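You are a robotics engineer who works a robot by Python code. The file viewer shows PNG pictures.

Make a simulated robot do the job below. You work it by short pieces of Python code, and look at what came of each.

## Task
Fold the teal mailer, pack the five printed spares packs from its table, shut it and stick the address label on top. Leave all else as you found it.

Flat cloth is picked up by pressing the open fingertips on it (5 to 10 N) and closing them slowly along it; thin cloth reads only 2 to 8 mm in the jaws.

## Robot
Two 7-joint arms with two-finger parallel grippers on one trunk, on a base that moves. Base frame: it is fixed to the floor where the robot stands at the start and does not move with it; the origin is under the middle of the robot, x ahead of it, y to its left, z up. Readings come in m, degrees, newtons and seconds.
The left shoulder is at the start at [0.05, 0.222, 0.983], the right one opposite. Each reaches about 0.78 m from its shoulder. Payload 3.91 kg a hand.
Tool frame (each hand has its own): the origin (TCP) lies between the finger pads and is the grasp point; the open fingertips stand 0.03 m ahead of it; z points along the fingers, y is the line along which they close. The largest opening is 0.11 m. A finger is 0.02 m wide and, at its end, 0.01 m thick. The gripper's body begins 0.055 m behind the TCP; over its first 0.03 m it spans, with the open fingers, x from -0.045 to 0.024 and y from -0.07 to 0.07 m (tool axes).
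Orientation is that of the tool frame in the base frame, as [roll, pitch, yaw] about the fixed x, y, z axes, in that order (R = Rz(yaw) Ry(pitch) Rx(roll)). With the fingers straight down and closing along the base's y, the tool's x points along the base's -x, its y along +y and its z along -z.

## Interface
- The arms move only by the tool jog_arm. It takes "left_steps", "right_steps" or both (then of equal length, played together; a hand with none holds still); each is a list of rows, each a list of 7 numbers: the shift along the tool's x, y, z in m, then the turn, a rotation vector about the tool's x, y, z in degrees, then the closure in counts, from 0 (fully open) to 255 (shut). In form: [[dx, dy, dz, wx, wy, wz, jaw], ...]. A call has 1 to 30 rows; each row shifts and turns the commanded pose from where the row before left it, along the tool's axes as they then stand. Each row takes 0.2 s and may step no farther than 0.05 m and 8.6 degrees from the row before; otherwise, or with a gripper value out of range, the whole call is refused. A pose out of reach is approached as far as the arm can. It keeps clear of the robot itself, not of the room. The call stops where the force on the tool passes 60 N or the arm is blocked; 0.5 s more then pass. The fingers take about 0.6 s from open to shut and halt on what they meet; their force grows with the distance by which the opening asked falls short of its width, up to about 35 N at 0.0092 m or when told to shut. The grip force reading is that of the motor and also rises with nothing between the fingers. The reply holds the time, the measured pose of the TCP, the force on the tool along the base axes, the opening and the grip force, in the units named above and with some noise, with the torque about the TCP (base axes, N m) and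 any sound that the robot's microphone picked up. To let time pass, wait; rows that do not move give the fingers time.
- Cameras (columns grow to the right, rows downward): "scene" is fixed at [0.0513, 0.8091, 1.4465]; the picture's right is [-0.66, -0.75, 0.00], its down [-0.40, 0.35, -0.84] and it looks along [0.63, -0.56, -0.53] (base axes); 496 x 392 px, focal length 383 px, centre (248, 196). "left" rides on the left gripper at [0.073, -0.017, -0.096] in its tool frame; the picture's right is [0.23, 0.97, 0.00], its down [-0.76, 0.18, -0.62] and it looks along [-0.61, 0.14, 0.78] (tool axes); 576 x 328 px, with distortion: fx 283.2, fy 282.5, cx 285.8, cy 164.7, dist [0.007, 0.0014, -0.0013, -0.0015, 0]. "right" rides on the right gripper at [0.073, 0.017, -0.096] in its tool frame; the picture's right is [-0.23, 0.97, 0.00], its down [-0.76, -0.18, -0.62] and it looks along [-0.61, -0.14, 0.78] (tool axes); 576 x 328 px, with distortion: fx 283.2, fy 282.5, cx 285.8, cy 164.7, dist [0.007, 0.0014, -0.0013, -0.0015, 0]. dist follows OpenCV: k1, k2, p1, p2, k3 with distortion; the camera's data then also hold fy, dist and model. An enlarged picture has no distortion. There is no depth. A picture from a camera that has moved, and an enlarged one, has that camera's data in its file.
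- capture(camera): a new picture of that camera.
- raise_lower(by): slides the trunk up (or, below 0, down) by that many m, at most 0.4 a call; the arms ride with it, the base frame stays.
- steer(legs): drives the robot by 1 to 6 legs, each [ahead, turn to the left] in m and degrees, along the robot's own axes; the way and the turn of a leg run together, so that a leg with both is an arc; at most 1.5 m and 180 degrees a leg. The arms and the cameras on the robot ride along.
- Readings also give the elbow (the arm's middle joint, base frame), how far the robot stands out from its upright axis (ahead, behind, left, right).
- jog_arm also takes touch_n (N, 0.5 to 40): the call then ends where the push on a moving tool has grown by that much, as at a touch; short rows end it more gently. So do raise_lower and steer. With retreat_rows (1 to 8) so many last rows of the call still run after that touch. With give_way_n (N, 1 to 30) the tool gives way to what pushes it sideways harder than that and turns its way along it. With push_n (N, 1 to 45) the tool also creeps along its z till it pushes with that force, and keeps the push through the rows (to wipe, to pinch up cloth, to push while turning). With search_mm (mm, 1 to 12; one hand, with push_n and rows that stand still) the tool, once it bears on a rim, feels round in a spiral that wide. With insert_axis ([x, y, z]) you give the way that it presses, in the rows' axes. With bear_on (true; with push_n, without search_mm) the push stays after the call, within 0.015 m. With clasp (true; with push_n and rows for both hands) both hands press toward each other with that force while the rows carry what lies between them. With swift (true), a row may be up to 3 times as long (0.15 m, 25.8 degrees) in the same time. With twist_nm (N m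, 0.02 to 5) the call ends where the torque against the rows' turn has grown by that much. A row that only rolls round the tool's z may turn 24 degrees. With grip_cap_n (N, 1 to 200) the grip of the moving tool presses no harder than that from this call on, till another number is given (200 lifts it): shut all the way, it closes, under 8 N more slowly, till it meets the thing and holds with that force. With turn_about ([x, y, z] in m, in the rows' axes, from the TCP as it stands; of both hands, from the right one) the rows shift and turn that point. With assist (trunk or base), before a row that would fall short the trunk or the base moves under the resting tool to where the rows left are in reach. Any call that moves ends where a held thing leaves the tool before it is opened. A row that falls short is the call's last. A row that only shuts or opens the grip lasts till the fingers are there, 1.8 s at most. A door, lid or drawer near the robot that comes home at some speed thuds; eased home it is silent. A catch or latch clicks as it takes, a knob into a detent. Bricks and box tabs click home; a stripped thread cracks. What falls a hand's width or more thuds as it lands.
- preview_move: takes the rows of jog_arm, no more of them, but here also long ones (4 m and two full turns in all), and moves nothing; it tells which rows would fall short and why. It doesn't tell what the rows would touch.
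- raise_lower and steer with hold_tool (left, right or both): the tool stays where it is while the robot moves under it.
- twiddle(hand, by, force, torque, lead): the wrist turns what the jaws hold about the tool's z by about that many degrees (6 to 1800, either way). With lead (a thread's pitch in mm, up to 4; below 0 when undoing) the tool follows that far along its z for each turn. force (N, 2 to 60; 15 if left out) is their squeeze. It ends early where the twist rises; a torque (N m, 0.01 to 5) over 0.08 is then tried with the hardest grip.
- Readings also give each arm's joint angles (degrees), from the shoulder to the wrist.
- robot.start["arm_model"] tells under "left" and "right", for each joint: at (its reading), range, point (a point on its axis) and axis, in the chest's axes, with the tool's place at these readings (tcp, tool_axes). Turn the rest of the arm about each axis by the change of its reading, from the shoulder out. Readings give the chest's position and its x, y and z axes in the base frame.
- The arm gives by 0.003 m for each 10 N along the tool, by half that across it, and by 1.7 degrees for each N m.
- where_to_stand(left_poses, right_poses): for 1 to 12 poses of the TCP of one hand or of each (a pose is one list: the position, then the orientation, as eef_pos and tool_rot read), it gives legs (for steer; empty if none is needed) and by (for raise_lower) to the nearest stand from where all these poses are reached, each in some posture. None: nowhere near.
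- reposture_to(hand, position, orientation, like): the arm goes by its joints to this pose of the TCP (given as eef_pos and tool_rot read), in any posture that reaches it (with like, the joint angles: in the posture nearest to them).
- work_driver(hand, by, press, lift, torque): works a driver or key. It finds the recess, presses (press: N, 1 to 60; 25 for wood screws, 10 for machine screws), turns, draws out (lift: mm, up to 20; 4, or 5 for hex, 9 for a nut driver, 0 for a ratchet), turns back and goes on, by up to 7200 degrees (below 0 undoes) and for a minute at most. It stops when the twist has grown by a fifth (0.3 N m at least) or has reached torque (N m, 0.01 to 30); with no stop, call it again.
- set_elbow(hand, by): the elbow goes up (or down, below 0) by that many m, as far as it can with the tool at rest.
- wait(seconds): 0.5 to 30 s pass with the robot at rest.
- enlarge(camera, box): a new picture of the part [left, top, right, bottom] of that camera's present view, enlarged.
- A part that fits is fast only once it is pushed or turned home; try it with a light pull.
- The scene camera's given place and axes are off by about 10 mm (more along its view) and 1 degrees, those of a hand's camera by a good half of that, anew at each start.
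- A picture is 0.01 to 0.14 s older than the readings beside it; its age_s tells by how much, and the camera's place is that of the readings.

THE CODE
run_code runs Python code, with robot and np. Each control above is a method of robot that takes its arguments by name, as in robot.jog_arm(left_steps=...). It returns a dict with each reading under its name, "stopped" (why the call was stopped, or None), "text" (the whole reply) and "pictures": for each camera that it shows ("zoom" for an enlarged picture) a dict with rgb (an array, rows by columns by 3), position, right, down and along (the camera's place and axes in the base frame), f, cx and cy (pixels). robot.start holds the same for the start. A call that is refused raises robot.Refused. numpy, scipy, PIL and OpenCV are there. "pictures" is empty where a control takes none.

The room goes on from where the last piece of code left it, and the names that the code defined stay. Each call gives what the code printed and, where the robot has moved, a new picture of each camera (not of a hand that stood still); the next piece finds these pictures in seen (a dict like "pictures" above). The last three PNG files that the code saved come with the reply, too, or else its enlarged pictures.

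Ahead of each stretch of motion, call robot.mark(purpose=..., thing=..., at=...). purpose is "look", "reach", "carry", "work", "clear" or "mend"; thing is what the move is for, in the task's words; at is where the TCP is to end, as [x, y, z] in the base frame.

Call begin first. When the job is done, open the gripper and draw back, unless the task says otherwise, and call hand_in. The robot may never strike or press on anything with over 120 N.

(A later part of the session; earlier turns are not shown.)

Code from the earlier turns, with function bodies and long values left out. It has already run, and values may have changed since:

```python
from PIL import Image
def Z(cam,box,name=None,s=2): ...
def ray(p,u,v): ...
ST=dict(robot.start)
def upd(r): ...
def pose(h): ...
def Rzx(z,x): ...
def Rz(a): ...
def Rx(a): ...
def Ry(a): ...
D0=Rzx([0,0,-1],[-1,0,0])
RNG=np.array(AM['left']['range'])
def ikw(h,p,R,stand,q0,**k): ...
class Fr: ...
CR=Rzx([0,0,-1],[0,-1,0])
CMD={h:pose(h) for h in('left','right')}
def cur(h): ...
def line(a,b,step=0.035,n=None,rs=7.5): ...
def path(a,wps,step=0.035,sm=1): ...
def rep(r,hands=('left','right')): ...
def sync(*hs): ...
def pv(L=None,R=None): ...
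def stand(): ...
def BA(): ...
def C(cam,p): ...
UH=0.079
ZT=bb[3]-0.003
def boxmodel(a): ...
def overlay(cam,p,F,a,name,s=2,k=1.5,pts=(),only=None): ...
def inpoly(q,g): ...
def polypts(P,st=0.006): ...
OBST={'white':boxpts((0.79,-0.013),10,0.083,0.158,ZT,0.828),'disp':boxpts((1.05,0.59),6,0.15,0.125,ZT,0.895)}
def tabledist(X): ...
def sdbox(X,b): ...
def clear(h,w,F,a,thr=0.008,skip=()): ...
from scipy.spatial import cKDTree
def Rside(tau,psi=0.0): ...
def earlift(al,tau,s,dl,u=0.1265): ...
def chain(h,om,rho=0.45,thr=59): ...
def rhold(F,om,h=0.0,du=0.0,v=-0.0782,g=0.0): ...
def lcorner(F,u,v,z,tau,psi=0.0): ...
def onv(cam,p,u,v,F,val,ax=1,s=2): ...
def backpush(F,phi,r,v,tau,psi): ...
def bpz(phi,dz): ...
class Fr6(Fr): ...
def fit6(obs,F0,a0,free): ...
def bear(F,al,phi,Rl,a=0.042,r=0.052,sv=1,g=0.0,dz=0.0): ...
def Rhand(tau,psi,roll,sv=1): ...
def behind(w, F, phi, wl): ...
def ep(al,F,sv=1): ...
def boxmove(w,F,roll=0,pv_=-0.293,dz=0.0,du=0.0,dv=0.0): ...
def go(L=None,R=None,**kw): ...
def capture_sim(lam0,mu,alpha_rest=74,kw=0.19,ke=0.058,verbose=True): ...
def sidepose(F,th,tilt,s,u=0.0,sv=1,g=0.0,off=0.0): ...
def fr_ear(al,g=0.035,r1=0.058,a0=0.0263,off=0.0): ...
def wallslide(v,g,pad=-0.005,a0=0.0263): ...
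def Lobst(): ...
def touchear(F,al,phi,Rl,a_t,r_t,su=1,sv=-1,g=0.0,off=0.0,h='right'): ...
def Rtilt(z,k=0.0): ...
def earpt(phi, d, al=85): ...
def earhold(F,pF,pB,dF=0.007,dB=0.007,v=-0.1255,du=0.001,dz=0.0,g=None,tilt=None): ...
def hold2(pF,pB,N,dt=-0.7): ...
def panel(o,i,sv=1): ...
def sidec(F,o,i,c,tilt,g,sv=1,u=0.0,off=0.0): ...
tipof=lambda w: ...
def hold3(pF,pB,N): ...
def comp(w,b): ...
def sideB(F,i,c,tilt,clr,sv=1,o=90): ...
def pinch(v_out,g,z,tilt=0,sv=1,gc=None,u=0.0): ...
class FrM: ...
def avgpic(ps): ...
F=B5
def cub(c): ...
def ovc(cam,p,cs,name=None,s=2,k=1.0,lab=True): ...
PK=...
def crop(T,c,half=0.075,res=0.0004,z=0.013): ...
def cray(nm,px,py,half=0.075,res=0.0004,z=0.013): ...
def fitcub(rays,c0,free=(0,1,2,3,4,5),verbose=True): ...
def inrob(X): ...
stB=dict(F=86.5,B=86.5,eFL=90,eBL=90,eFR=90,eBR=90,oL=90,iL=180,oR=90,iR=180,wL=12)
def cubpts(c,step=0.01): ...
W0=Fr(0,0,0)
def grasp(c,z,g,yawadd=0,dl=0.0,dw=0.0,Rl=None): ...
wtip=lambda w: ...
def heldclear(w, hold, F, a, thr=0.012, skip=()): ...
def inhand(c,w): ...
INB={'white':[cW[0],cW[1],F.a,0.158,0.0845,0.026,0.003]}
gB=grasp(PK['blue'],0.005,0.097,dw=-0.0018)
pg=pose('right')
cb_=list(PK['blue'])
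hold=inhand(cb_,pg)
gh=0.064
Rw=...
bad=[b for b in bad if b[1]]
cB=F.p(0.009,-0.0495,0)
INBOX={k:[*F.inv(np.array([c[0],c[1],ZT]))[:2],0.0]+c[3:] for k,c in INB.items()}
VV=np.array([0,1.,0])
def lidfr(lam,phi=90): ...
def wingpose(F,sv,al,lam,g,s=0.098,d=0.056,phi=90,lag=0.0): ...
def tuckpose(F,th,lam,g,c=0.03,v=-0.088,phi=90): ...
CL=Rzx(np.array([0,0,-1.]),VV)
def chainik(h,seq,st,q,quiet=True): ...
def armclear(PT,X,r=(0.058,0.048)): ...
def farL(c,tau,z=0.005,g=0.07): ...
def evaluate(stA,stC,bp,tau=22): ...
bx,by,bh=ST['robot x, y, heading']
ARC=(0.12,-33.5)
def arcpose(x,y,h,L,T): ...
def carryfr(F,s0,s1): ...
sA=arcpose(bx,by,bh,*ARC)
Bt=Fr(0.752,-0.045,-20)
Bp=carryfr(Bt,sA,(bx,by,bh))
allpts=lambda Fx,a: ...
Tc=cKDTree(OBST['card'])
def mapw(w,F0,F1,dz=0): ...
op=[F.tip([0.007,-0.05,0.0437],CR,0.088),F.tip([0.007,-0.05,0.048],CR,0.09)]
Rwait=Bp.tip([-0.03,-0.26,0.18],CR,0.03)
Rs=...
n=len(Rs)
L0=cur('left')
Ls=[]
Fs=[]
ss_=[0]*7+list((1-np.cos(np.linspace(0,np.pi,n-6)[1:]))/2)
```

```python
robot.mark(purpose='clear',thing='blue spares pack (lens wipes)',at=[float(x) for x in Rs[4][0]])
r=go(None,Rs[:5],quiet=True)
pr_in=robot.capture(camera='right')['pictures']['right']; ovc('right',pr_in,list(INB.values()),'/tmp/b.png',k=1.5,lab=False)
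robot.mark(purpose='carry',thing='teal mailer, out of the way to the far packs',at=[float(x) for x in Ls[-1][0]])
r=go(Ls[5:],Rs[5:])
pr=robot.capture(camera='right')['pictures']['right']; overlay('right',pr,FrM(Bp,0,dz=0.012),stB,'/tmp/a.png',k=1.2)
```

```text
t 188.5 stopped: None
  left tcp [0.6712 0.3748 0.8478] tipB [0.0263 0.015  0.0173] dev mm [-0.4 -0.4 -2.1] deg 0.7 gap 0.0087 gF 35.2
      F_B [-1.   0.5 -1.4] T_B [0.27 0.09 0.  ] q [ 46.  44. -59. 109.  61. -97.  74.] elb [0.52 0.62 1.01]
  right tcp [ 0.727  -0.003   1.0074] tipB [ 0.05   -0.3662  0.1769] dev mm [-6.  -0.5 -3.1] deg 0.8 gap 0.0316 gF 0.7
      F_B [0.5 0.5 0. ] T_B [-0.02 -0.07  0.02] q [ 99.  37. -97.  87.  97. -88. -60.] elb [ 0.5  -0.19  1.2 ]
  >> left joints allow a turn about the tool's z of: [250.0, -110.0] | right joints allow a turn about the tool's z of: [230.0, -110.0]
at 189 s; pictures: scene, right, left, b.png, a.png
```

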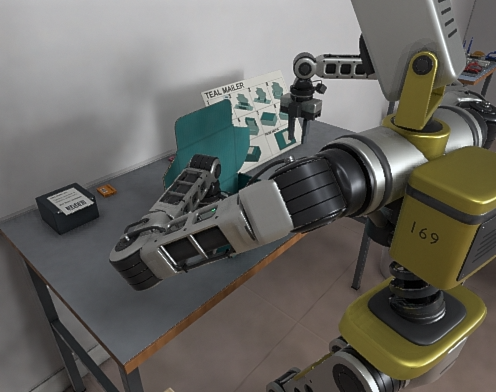

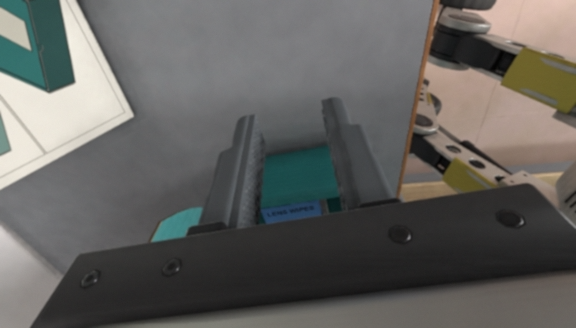

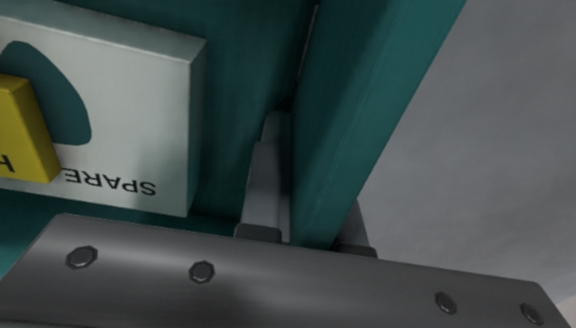

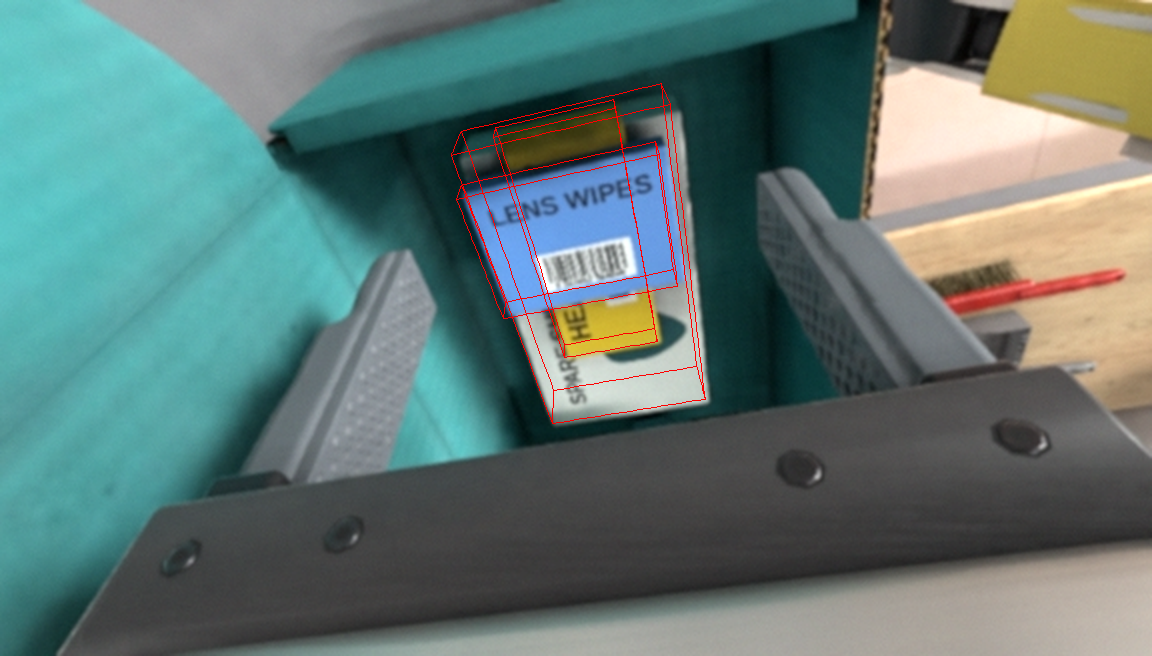

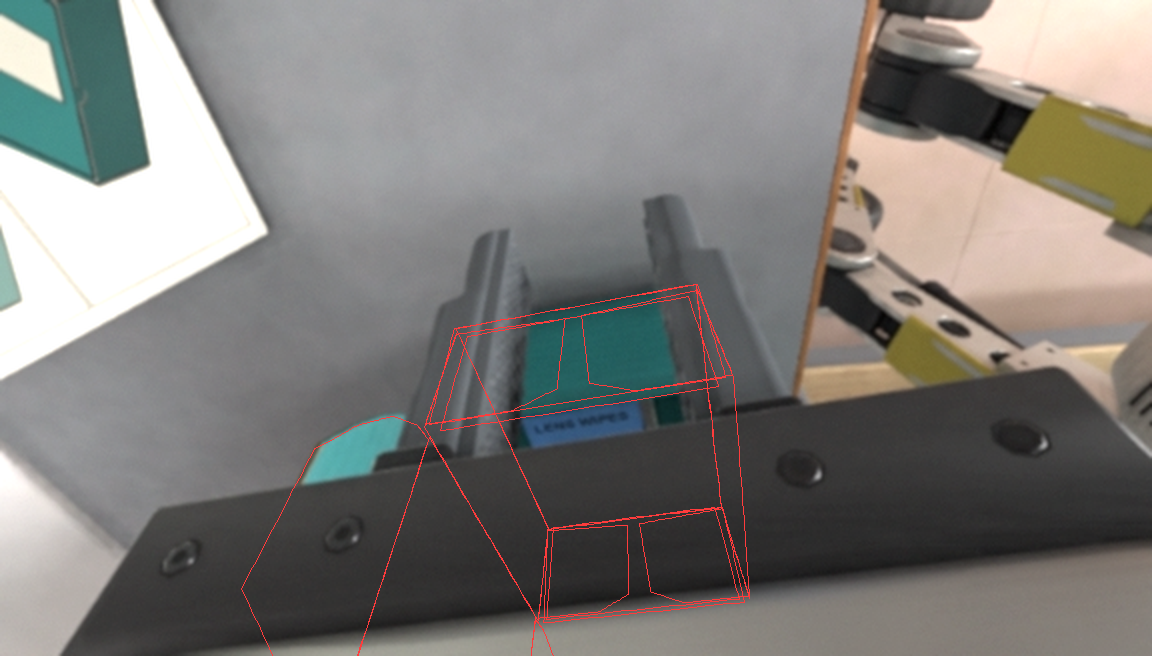

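```python
def drive(legs,**kw):
    s0=tuple(ST['robot x, y, heading']); z0=ST['chest position'][2]
    r=upd(robot.steer(legs=legs,**kw)); s1=tuple(ST['robot x, y, heading'])
    F0,F1=Fr(*s0),Fr(*s1)
    if not kw.get('hold_tool'):
        for h in ('left','right'): w=mapw(cur(h),F0,F1); CMD[h]=(w[0],w[1])
    rep(r); print(s0,'->',s1,ST['chest position']); return r,s0,s1
robot.mark(purpose='carry',thing='teal mailer, out of the way to the far packs',at=[float(x) for x in mapw(cur('left'),Bp,Bt)[0]])
BF=Bt
r,s0,s1=drive([[ARC[0],ARC[1]]])
B6=carryfr(Bp,s0,s1); print(B6.c,B6.a); F=B6; BF=B6
ps=robot.capture(camera='scene')['pictures']['scene']; overlay('scene',ps,FrM(F,0,dz=0.012),stB,'/tmp/a.png',k=1.0)
```

```text
t 190.9 stopped: None
  left tcp [0.7942 0.0728 0.8479] tipB [-0.0007  0.1252  0.0174] dev mm [-2.8 -0.3 -2. ] deg 0.9 gap 0.0087 gF 35.2
      F_B [-0.8 -0.6 -2.8] T_B [ 0.24  0.05 -0.02] q [ 46.  44. -59. 109.  61. -97.  74.] elb [0.8  0.36 1.01]
  right tcp [ 0.6306 -0.2739  1.0068] tipB [-0.0354 -0.2566  0.1763] dev mm [-9.1  1.9 -3.7] deg 0.8 gap 0.0309 gF 0.2
      F_B [ 0.1  0.  -0.6] T_B [ 0.01 -0.02  0.01] q [ 99.  37. -97.  88.  97. -88. -59.] elb [ 0.34 -0.3   1.2 ]
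(0.2478, 0.2262, -6.5) -> (0.3613, 0.1828, -40.0) [0.3612, 0.1807, 1.1617]
[ 0.7568 -0.0417  0.8005] -20.0
at 191 s; pictures: scene, right, left, a.png
```

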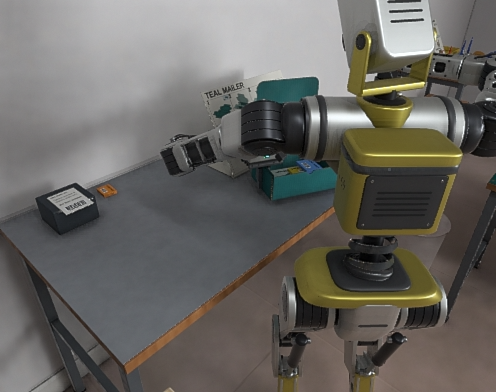

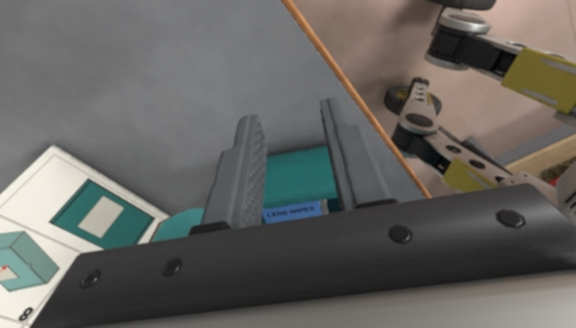

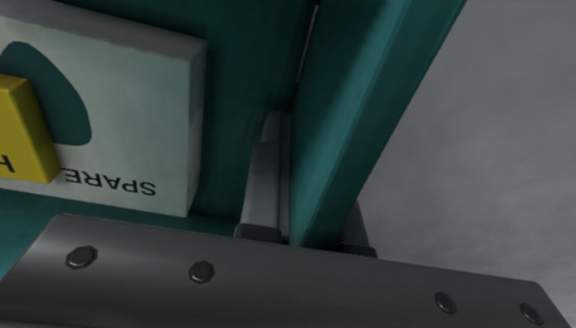

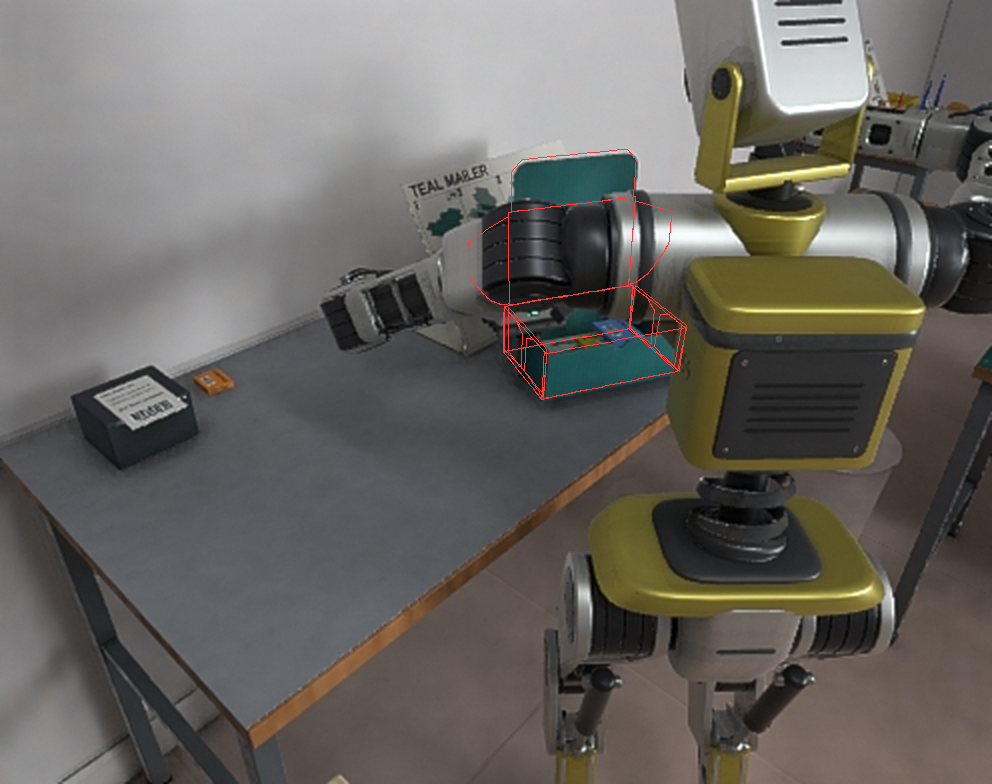

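```python
sync('right')
L0=cur('left'); dnL=[(L0[0]-[0,0,d],L0[1],0.0) for d in (0.006,0.011,0.0135)]
Lb=dnL[-1]; opL=[(Lb[0]+[0,0,0.002],Lb[1],0.018),(Lb[0]+[0,0,0.008],Lb[1],0.028)]
TAU=19
gP=farL(PK['pink'],TAU,0.0055,0.07); preP=(gP[0]-0.04*gP[1][:,2]+[0,0.022,0.0],gP[1],0.075)
Lw=[(Lb[0]+[0,0,0.10],Lb[1],0.028),F.tip([0.0,0.19,0.125],Rz(6)@Ry(-3)@D0,0.04),W0.tip([0.92,0.235,0.12],Rz(-2)@Ry(-12)@D0,0.07)+(0.04,),W0.tip([1.05,0.235,0.085],Rz(4)@Ry(-TAU)@D0,0.075)+(0.04,),preP]
Ls=dnL+opL+path(opL[-1],Lw)
lidX=np.vstack([polypts(P)@F.R.T+F.c for k,P in boxmodel(stB).items() if k in('lid','wL','wR','tuck')])
q=ST['left_joint angles']
for w in Ls[6:]+[gP]:
    q,e,pts=ikw('left',w[0],w[1],stand(),q,w=0.0)
    print(wtip(w),'e %.3f d %.2f'%(e,np.linalg.norm(pts[5]-pts[1])),np.round(q),'arm/lid',armclear([pts],lidX),'arm/card',armclear([pts],OBST['card']),[c for c in clear('left',w,F,stB,thr=0.03,skip=('pink',)) if 'table' not in c][:4])
pv(Ls+[gP])
```

```text
[0.797 0.073 0.075] e 0.000 d 0.36 [  52.   45.  -56.  112.   67. -104.   76.] arm/lid 0.053 arm/card 0.179 ['tip+/eFL 14.7', 'tip-/eFL 10.9', 'fin-/eFL 29.1', 'tip+/eBL 14.7']
[0.799 0.078 0.1  ] e 0.000 d 0.35 [  58.   47.  -58.  114.   72. -104.   78.] arm/lid 0.057 arm/card 0.187 ['tip-/eFL 24.5', 'tip-/eBL 25.7', 'tip+/oL 22.3', 'tip-/oL 15.3']
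[0.805 0.094 0.112] e 0.000 d 0.34 [  58.   51.  -58.  116.   74. -104.   79.] arm/lid 0.066 arm/card 0.191 ['tip-/oL 25.0', 'tip-/iL 25.0']
[0.814 0.116 0.119] e 0.000 d 0.33 [  58.   56.  -56.  119.   75. -104.   79.] arm/lid 0.079 arm/card 0.193 []
[0.826 0.138 0.123] e 0.000 d 0.33 [  57.   61.  -54.  121.   76. -102.   79.] arm/lid 0.094 arm/card 0.191 ['motor/wL 29.8']
[0.846 0.161 0.124] e 0.000 d 0.32 [ 55.  66. -53. 121.  75. -99.  77.] arm/lid 0.108 arm/card 0.184 ['motor/wL 27.2']
[0.871 0.186 0.122] e 0.000 d 0.33 [ 53.  72. -52. 120.  74. -96.  75.] arm/lid 0.117 arm/card 0.178 ['rail/wL 25.2']
[0.895 0.21  0.121] e 0.000 d 0.33 [ 52.  76. -52. 118.  73. -92.  73.] arm/lid 0.125 arm/card 0.175 []
[0.922 0.229 0.118] e 0.000 d 0.35 [ 50.  79. -52. 115.  72. -88.  71.] arm/lid 0.131 arm/card 0.168 []
[0.953 0.235 0.111] e 0.000 d 0.37 [ 50.  78. -52. 110.  69. -86.  69.] arm/lid 0.128 arm/card 0.152 []
[0.985 0.235 0.102] e 0.000 d 0.40 [ 51.  75. -53. 103.  66. -85.  66.] arm/lid 0.123 arm/card 0.131 []
[1.018 0.235 0.094] e 0.000 d 0.42 [ 52.  71. -53.  96.  63. -83.  63.] arm/lid 0.123 arm/card 0.112 []
[1.048 0.231 0.084] e 0.000 d 0.45 [ 53.  67. -53.  87.  60. -82.  60.] arm/lid 0.124 arm/card 0.092 []
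[1.076 0.219 0.071] e 0.000 d 0.48 [ 55.  61. -54.  78.  58. -80.  57.] arm/lid 0.125 arm/card 0.069 []
[1.102 0.203 0.057] e 0.000 d 0.51 [ 58.  54. -55.  66.  55. -78.  53.] arm/lid 0.124 arm/card 0.047 []
[1.129 0.187 0.043] e 0.000 d 0.54 [ 62.  46. -56.  51.  53. -75.  47.] arm/lid 0.118 arm/card 0.034 []
[1.142 0.166 0.005] e 0.000 d 0.57 [ 64.  37. -57.  34.  52. -68.  42.] arm/lid 0.09 arm/card 0.029 ['wrist/card 13.6']
23 rows: every row is in reach
at 191 s; pictures: scene
```

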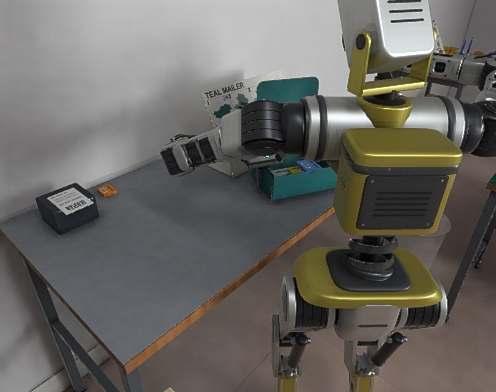

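```python
Lw[1]=F.tip([-0.006,0.20,0.125],Rz(6)@Ry(-3)@D0,0.04); Lw[2]=W0.tip([0.915,0.25,0.12],Rz(-2)@Ry(-12)@D0,0.07)+(0.045,); Lw[3]=W0.tip([1.05,0.24,0.085],Rz(4)@Ry(-TAU)@D0,0.075)+(0.045,)
robot.mark(purpose='carry',thing='teal mailer, set it down',at=[float(x) for x in Lb[0]])
r=go(dnL)
robot.mark(purpose='reach',thing='pink spares pack (ear tips)',at=[float(x) for x in gP[0]])
r=go(opL+path(opL[-1],Lw),grip_cap_n=15)
pl=robot.capture(camera='left')['pictures']['left']; ovc('left',pl,[PK['pink']],'/tmp/a.png')
pz=Z('scene',[170,70,330,200],None); overlay('scene',pz,F,stB,'/tmp/b.png',k=1.2,pts=OBST['card'][OBST['card'][:,1]>0.085][::3])
```

```text
t 191.6 stopped: None
  left tcp [0.7925 0.0725 0.8368] tipB [-0.0053  0.1194  0.0063] dev mm [-4.5 -0.6  0.4] deg 0.7 gap 0.0087 gF 34.5
      F_B [-1.   0.1  3.4] T_B [-0.   -0.26  0.06] q [ 45.  44. -60. 108.  59. -95.  74.] elb [0.8  0.36 1.01]
  >> left joints allow a turn about the tool's z of: [250.0, -110.0]
t 196.2 stopped: None
  left tcp [1.114  0.1868 0.8641] tipB [0.2658 0.3411 0.0351] dev mm [-4.9  1.  -8.1] deg 1.1 gap 0.0747 gF 0.1
      F_B [-0.1  1.   0.5] T_B [-0.01  0.01 -0.03] q [ 60.  46. -54.  52.  52. -75.  48.] elb [0.82 0.35 1.06]
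  >> left joints allow a turn about the tool's z of: [220.0, -130.0]
at 196 s; pictures: scene, left, a.png, b.png
```

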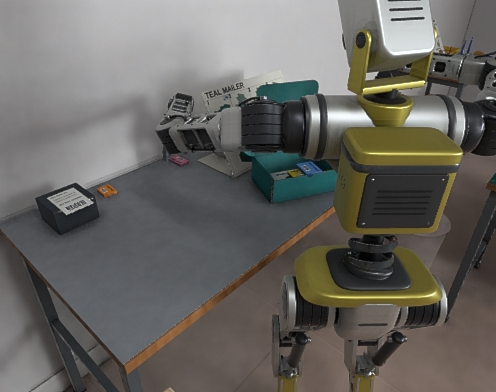

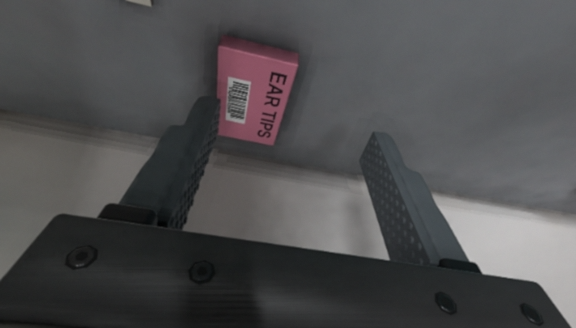

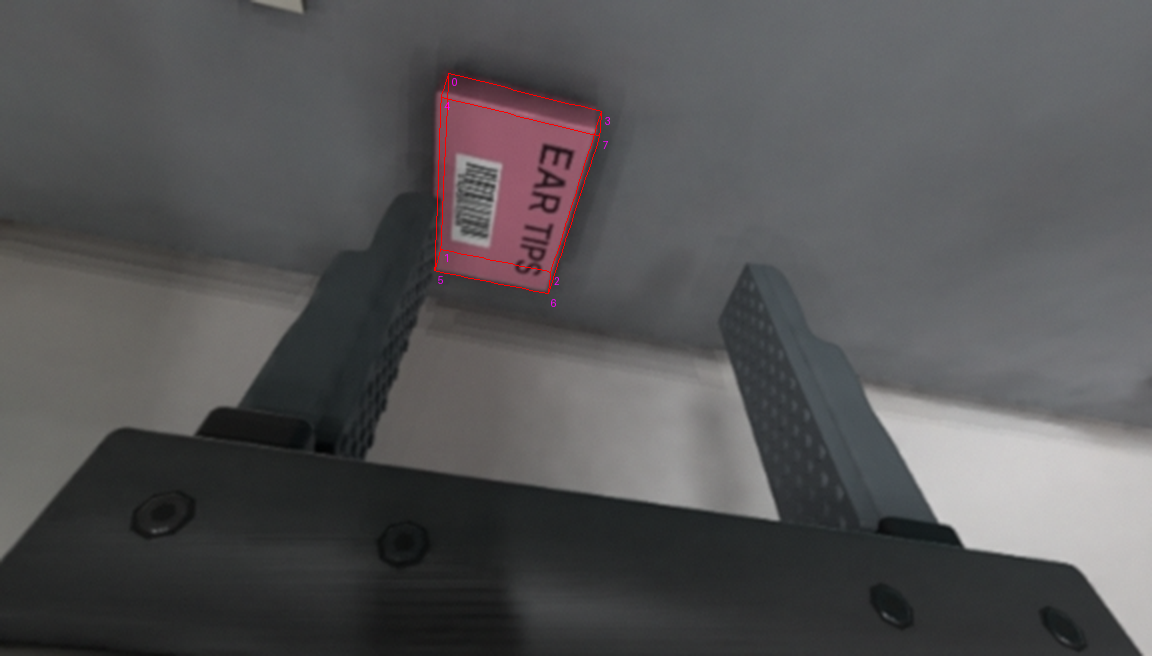

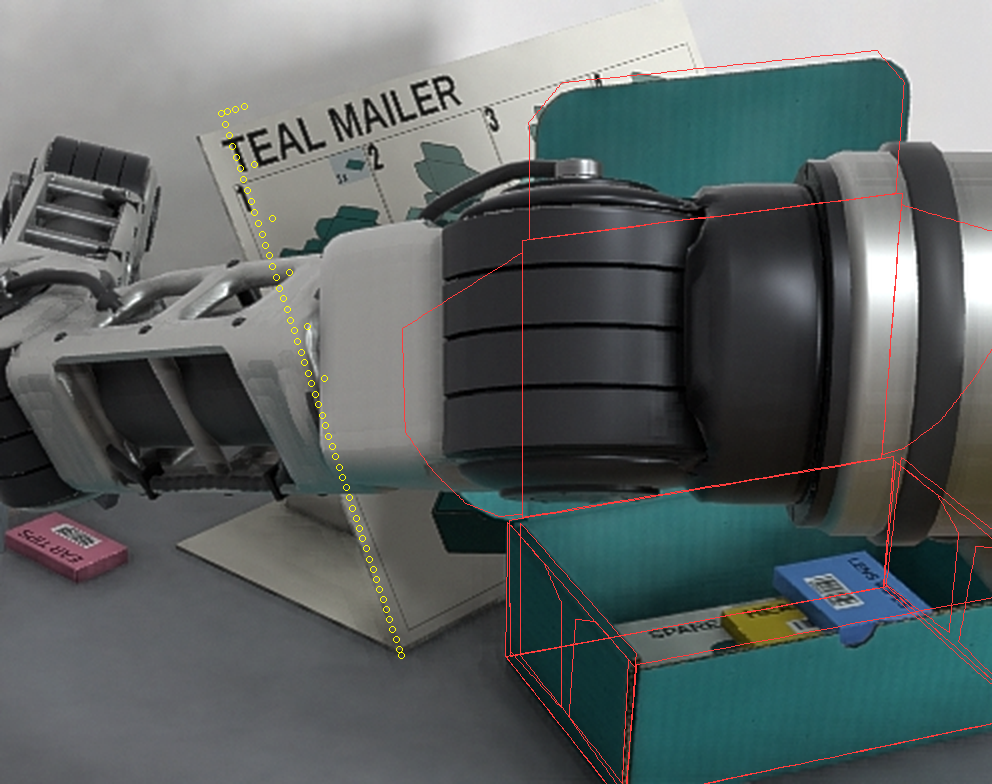

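```python
qz=C('scene',pz); o,d=ray(qz,197/2,137/2); A0=np.array([0.914,0.089,ZT]); nn=np.array([-np.sin(np.radians(5.9)),np.cos(np.radians(5.9)),0])
Tp=o+d*((A0-o)@nn)/(d@nn); print('card top-left',Tp,'len',np.linalg.norm(Tp-A0),'lean',np.degrees(np.arctan2(np.linalg.norm((Tp-A0)[:2]),Tp[2]-ZT)))
e_=np.array([0.958,-0.335,ZT])-A0
OBST['card']=np.array([A0+s*(Tp-A0)+t*e_ for s in np.linspace(0,1,45) for t in np.r_[0,0.02,np.linspace(0.05,1,24)]])
print(clear('left',gP,F,None,thr=0.04,skip=('pink',)))
q,e,pts=ikw('left',gP[0],gP[1],stand(),ST['left_joint angles'],w=0.0); print(np.round(pts[3:],3),armclear([pts],OBST['card']),stand())
```

```text
card top-left [1.066  0.1047 1.0638] len 0.30443707169058476 lean 30.133562793544158
['cam/card 25.1', 'wrist/card 13.6', 'tip+/table 2.2', 'fin+/table 28.7', 'tip-/table 2.2', 'fin-/table 28.7']
[[0.822 0.297 1.063]
 [0.907 0.264 1.041]
 [1.07  0.159 1.014]
 [1.088 0.161 0.962]] 0.015 (0.3612, 0.1808, np.float64(-39.91267959501126), 1.1645)
at 196 s; pictures: none, as the robot has not moved
```

```python
RlP=Rx(-3)@Ry(-TAU)@D0
gP=Fr(*PK['pink'][:3]).tip([0,0.0,0.0066],RlP,0.062)
print(clear('left',gP,F,None,thr=0.04,skip=('pink',)))
sag=np.array([0.005,-0.0008,0.0085]); gPc=comp(gP,sag)
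midP=(gPc[0]-0.018*gPc[1][:,2]+[0,0.004,0],gPc[1],0.068)
r=go(line(cur('left'),midP,n=2)+[gPc,gPc])
print(wtip(pose('left')))
pl=robot.capture(camera='left')['pictures']['left']; ovc('left',pl,[PK['pink']],'/tmp/a.png')
```

```text
['cam/card 28.5', 'wrist/card 24.3', 'tip+/table 1.2', 'fin+/table 27.4', 'tip-/table 5.0', 'fin-/table 31.4']
t 197.8 stopped: None
  left tcp [1.1313 0.1677 0.839 ] tipB [0.2893 0.3279 0.0101] dev mm [-5.5  2.  -4.9] deg 1.0 gap 0.0635 gF 0.1
      F_B [ 0.7 -0.1 -0.7] T_B [ 0.01 -0.03  0.03] q [ 62.  38. -53.  37.  52. -68.  42.] elb [0.82 0.31 1.06]
  >> left joints allow a turn about the tool's z of: [210.0, -130.0]
[1.141 0.167 0.01 ]
at 198 s; pictures: scene, left, a.png
```

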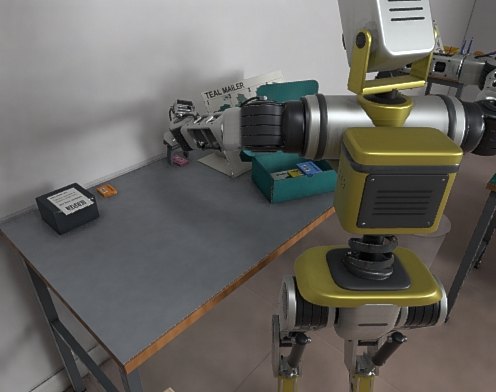

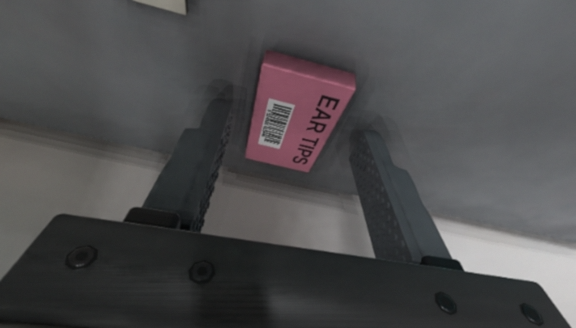

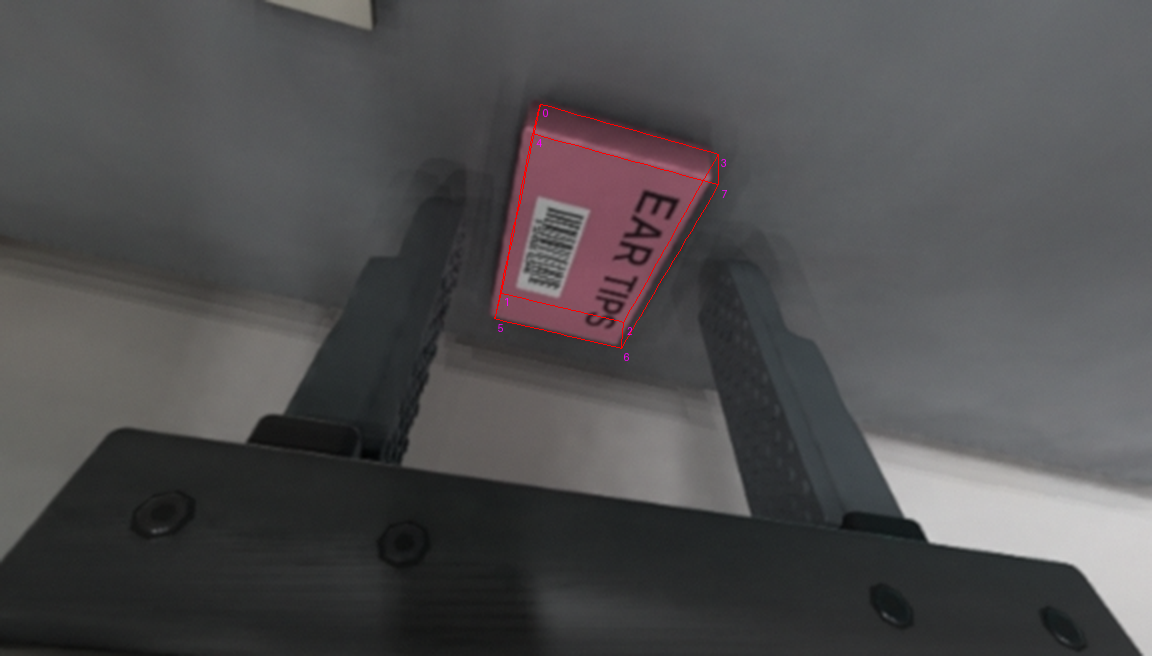

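```python
g2=comp(gPc,np.array([0,-0.002,-0.0044]))
r=go([g2,(g2[0],g2[1],0.05),(g2[0],g2[1],0.03),(g2[0],g2[1],0.03)])
pg=pose('left'); print(wtip(pg))
```

```text
t 199.8 stopped: None
  left tcp [1.1316 0.1663 0.8338] tipB [0.29   0.3266 0.0049] dev mm [-5.2  2.6 -5.7] deg 1.1 gap 0.0391 gF 12.8
      F_B [ 0.4  0.  -0.1] T_B [-0.04  0.01 -0.01] q [ 62.  37. -53.  35.  52. -67.  42.] elb [0.82 0.31 1.06]
  >> left joints allow a turn about the tool's z of: [210.0, -130.0]
[1.141 0.166 0.005]
at 200 s; pictures: scene, left
```

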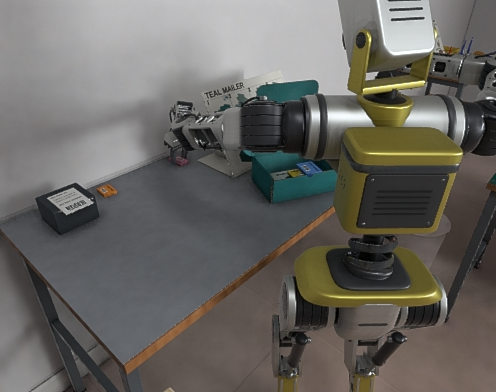

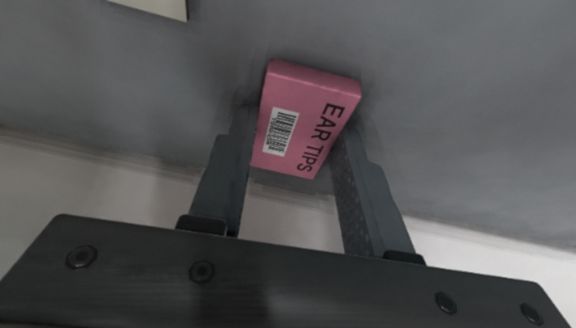

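```python
hold=inhand(PK['pink'],pg); del OBST['pink']; gh=0.03
Rp_=Ry(-TAU)@D0
def runcheck(h,seq,Fx,a,hold=None,g=None,thr=0.02,skip=(),q=None,st=None):
    q=ST[h+'_joint angles'] if q is None else q; lidX=np.vstack([polypts(P)@Fx.R.T+Fx.c for k,P in boxmodel(a).items() if k in('lid','wL','wR','tuck')]); mg=[]; ds=[]
    for w in seq:
        q,e,pts=ikw(h,w[0],w[1],st or stand(),q,w=0.0); mg.append(np.minimum(q-RNG[:,0],RNG[:,1]-q)); ds.append(np.linalg.norm(pts[5]-pts[1]))
        c=[x for x in clear(h,(w[0],w[1],g or w[2]),Fx,a,thr=thr,skip=skip) if not x.startswith('tip') or 'table' not in x]
        if hold is not None: c+=heldclear(w,hold,Fx,a,thr,skip=skip)
        al,ac=armclear([pts],lidX),armclear([pts],OBST['card'])
        if c or e>0.001 or min(al,ac)<0.03: print(wtip(w),'e %.3f'%e,'arm',al,ac,c[:5])
    print('rows',len(seq),'margins',np.round(np.min(mg,0)),'d',round(min(ds),3),round(max(ds),3)); return q
Lw=[(g2[0]-0.035*g2[1][:,2]+[0,0.012,0],g2[1],gh,0.02),W0.tip([1.05,0.24,0.095],Rz(3)@Rp_,gh)+(0.04,),W0.tip([0.915,0.245,0.13],Rz(-6)@Rp_,gh)+(0.045,),F.tip([-0.008,0.17,0.132],Rz(6)@Rp_,gh)+(0.04,),F.tip([0.004,0.02,0.122],Rp_,gh)+(0.04,),F.tip([0.01,-0.048,0.088],Rp_,gh)+(0.03,)]
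Ls=path('left',Lw)
q=runcheck('left',Ls+[F.tip([0.01,-0.05,0.058],Rp_,gh)],F,stB,hold,g=0.05); pv(Ls)
```

```text
[1.141 0.17  0.027] e 0.000 arm 0.107 0.024 []
rows 22 margins [100.  40.  67.  11.  97.  11.  77.] d 0.27 0.561
21 rows: every row is in reach
at 200 s; pictures: scene
```

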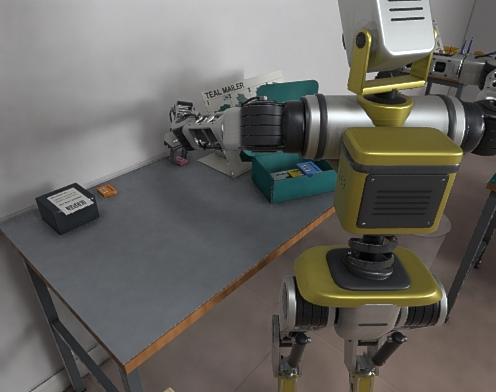

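```python
robot.mark(purpose='carry',thing='pink spares pack (ear tips)',at=[float(x) for x in F.tip([0.008,-0.05,0.057],Rp_)[0]])
r=go(Ls)
def inb(Fx): 
    return [[*Fx.p(c[0],c[1],0)[:2],Fx.a+c[2]]+list(c[3:]) for c in INBOX.values()]
pl=robot.capture(camera='left')['pictures']['left']; ovc('left',pl,inb(F),'/tmp/a.png',k=1.5,lab=False); overlay('left',pl,F,stB,'/tmp/b.png')
```

```text
t 204.5 stopped: None
  left tcp [ 0.7378 -0.0888  0.9137] tipB [ 0.0077 -0.0508  0.0847] dev mm [-2.8 -1.9 -3.1] deg 0.8 gap 0.0391 gF 12.9
      F_B [-0.2  0.2 -0.4] T_B [-0.03 -0.02  0.01] q [ 71.  17. -80.  97.  54. -98.  96.] elb [0.8  0.2  1.07]
  >> left joints allow a turn about the tool's z of: [280.0, -90.0]
at 204 s; pictures: scene, left, a.png, b.png
```

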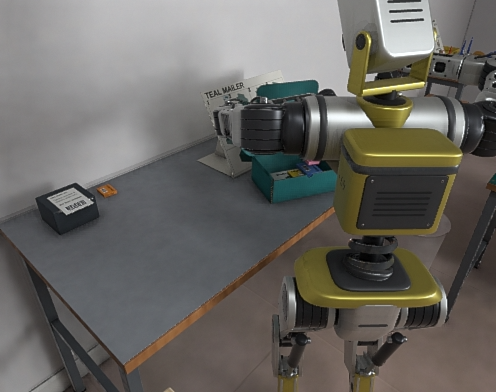

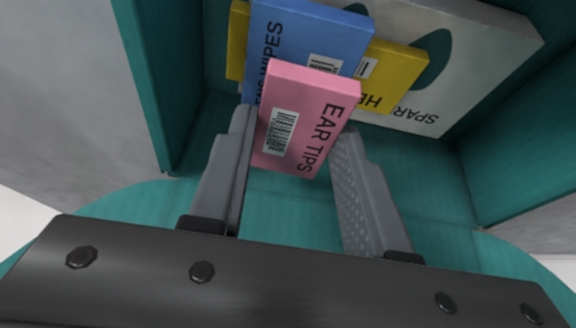

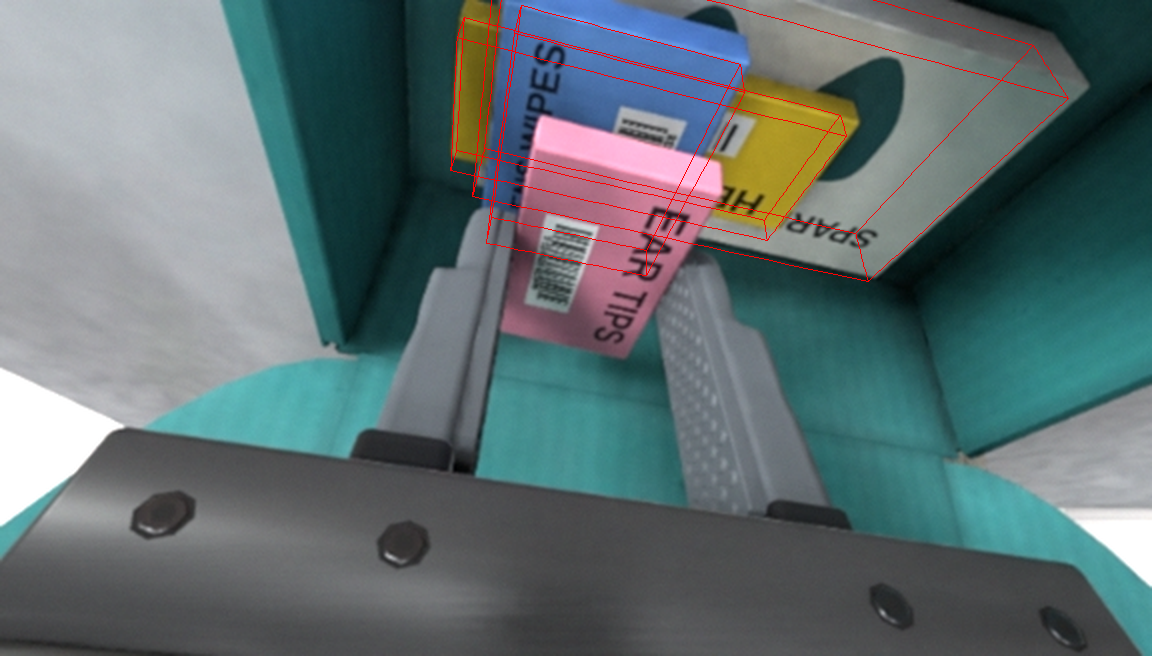

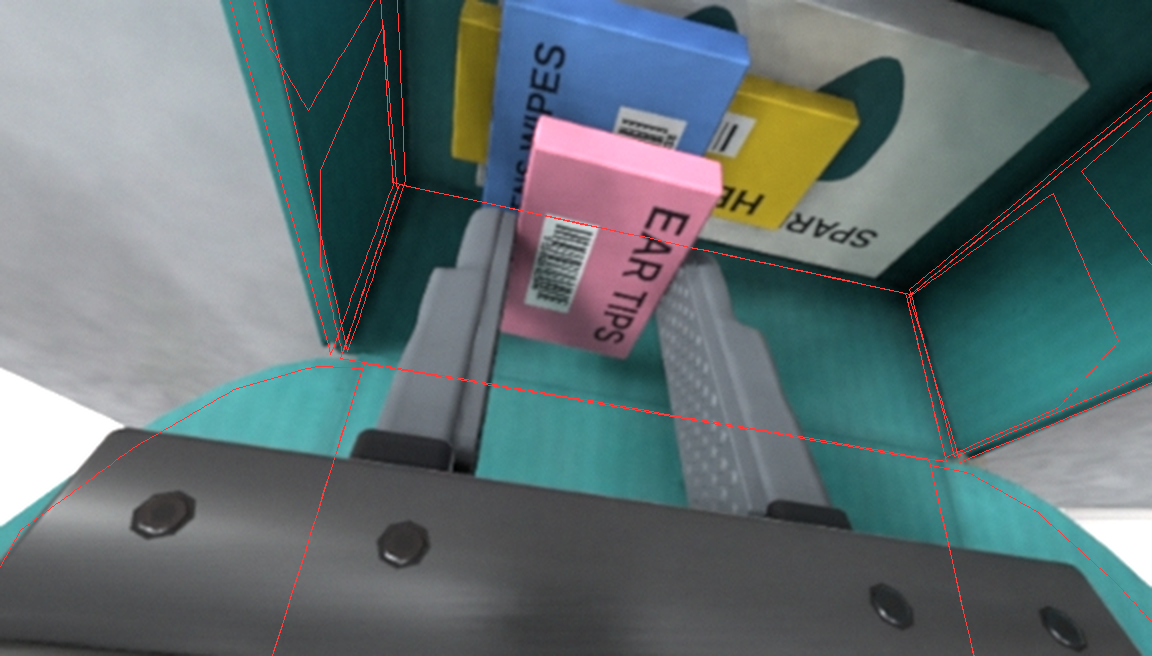

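```python
pl_box=pl
dn=[F.tip([0.0065,-0.0475,z],Rp_,gh) for z in (0.074,0.064,0.0605)]
r=go(dn)
```

```text
t 205.5 stopped: None
  left tcp [ 0.7352 -0.0874  0.8864] tipB [ 0.0047 -0.0503  0.0574] dev mm [-2.3 -2.2 -2.9] deg 0.8 gap 0.0391 gF 13.2
      F_B [0.4 0.1 1. ] T_B [ 0.02 -0.02  0.04] q [ 69.  17. -83.  96.  52. -95.  96.] elb [0.8  0.2  1.06]
  >> left joints allow a turn about the tool's z of: [280.0, -120.0]
at 205 s; pictures: scene, left
```

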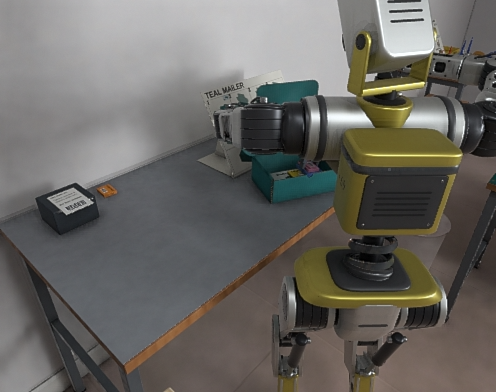

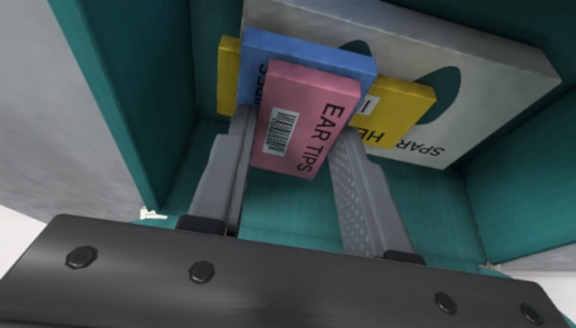

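```python
pzD=Z('scene',[28,175,124,240],None)
im=Image.fromarray(np.clip(pzD['rgb'].astype(float)*1.8,0,255).astype(np.uint8)).resize((992,784),Image.LANCZOS); im.save('/tmp/a.png')
```

```text
at 205 s; pictures: a.png
```

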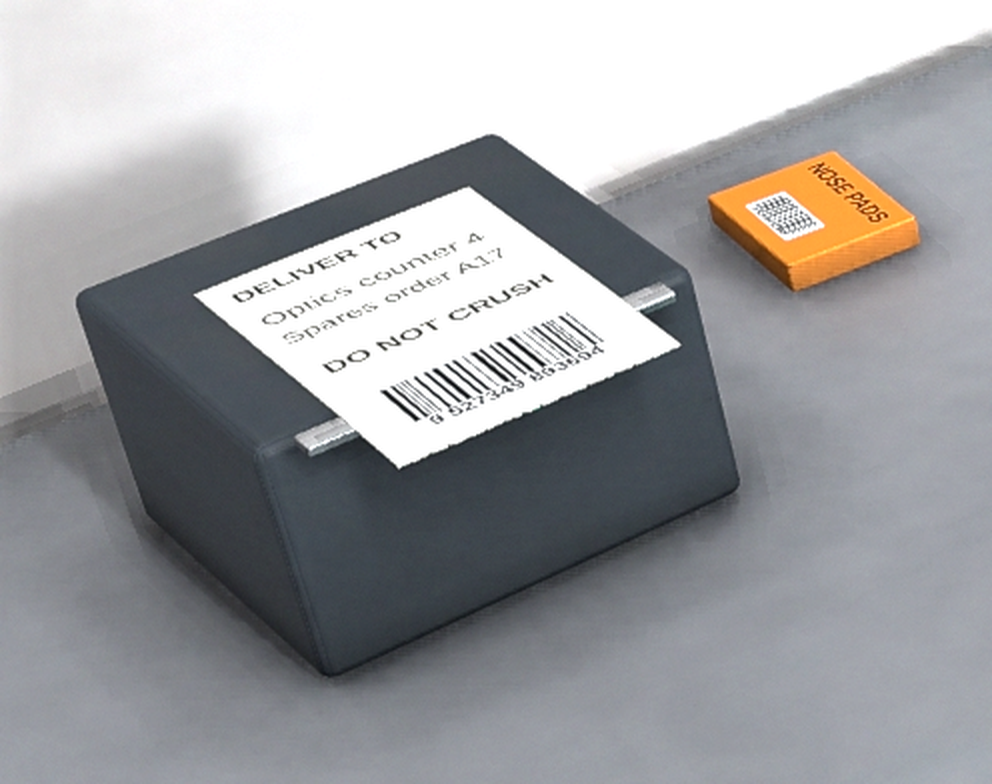

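```python
qD=C('scene',pzD)
rd=lambda u,v:ray(qD,u/2,v/2)
DISP=fitcub([(rd(74,294),6),(rd(495,131),5),(rd(692,274),4),(rd(260,452),7),(rd(148,533),2),(rd(330,680),3),(rd(741,489),0)],[1.05,0.59,6,0.12,0.11,0.07])
Fd=Fr(*DISP[:3])
for zz in (DISP[5],DISP[5]+0.002):
    print('z',zz)
    for nm,uv in (('far left',(193,294)),('far right',(471,186)),('near right',(681,346)),('near left',(399,468)),('bar left',(300,440)),('bar right',(672,287))):
        o,d=rd(*uv); print('  ',nm,np.round(Fd.inv(o+d*(ZT+zz-o[2])/d[2]),4))
OBST['disp']=cubpts(DISP,0.008)
print(np.round(cub(DISP),3))
```

```text
[1.0379 0.5941 7.235  0.1183 0.1054 0.0742] res [-0.8  1.1 -0.4  0.6  0.2 -2.  -0.5 -0.2  1.6 -1.6 -0.3  1.4  0.2  0.7]
z 0.07422004750401838
   far left [0.0319 0.0367 0.0742]
   far right [ 0.0304 -0.0404  0.0742]
   near right [-0.0864 -0.0375  0.0742]
   near left [-0.0853  0.0386  0.0742]
   bar left [-0.0552  0.0494  0.0742]
   bar right [-0.0584 -0.0509  0.0742]
z 0.07622004750401838
   far left [0.0285 0.0377 0.0762]
   far right [ 0.027  -0.0391  0.0762]
   near right [-0.0895 -0.0362  0.0762]
   near left [-0.0883  0.0396  0.0762]
   bar left [-0.0584  0.0504  0.0762]
   bar right [-0.0616 -0.0495  0.0762]
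[[0.993 0.529 0.8  ]
 [1.098 0.542 0.8  ]
 [1.083 0.659 0.8  ]
 [0.978 0.646 0.8  ]
 [0.993 0.529 0.875]
 [1.098 0.542 0.875]
 [1.083 0.659 0.875]
 [0.978 0.646 0.875]]
at 205 s; pictures: none, as the robot has not moved
```

```python
INBOX['pink']=[0.008,-0.05,0.0,0.0396,0.069,0.0097,0.0517]
op=[F.tip([0.0065,-0.0475,0.0615],Rp_,0.056),F.tip([0.005,-0.0475,0.067],Rp_,0.06)]
gO=farL(PK['orange'],TAU,0.0052,0.068); sagO=np.array([0.004,-0.001,0.006])
preO=comp((gO[0]-0.038*gO[1][:,2]+[0,-0.004,0],gO[1],0.072),sagO)
Lw=[F.tip([0.0,-0.03,0.112],Rp_,0.06),F.tip([-0.002,0.06,0.128],Rp_,0.06)+(0.045,),F.tip([0.0,0.2,0.13],Rz(8)@Ry(-14)@D0,0.065)+(0.045,),W0.tip([0.93,0.30,0.115],Rz(-4)@Ry(-14)@D0,0.07)+(0.048,),W0.tip([1.06,0.425,0.08],Rz(1)@Rp_,0.072)+(0.048,),preO]
Ls=op+path(op[-1],Lw)
q=runcheck('left',Ls[2:]+[gO],F,stB,thr=0.02,skip=('orange',)); pv(Ls)
```

```text
rows 20 margins [97. 42. 66. 14. 73. 13. 75.] d 0.284 0.536
21 rows: every row is in reach
at 205 s; pictures: scene
```

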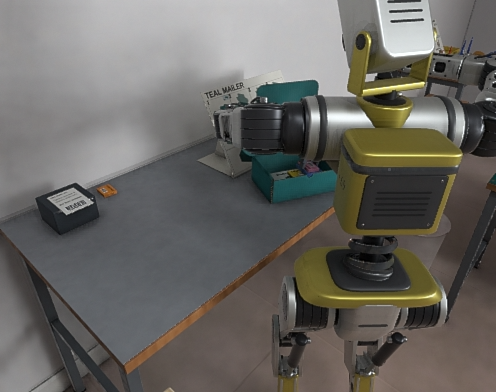

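```python
robot.mark(purpose='clear',thing='pink spares pack (ear tips)',at=[float(x) for x in Ls[5][0]])
r=go(Ls[:6],quiet=True)
pl_in=robot.capture(camera='left')['pictures']['left']; ovc('left',pl_in,inb(F),'/tmp/b.png',k=1.5,lab=False)
robot.mark(purpose='reach',thing='orange spares pack (nose pads)',at=[float(x) for x in gO[0]])
r=go(Ls[6:])
print(wtip(pose('left')))
pl=robot.capture(camera='left')['pictures']['left']; ovc('left',pl,[PK['orange'],DISP],'/tmp/a.png',k=1.5)
```

```text
t 210.8 stopped: None
  left tcp [1.0859 0.4506 0.8701] tipB [0.1495 0.5786 0.0411] dev mm [-6.4  1.4 -5.9] deg 0.9 gap 0.0718 gF 0.1
      F_B [ 0.7 -0.2  0.2] T_B [ 0.02  0.01 -0.01] q [ 54.  85. -72.  66.  87. -56.  25.] elb [0.76 0.52 1.14]
  >> left joints allow a turn about the tool's z of: [190.0, -140.0]
[1.095 0.451 0.041]
at 211 s; pictures: scene, left, b.png, a.png
```

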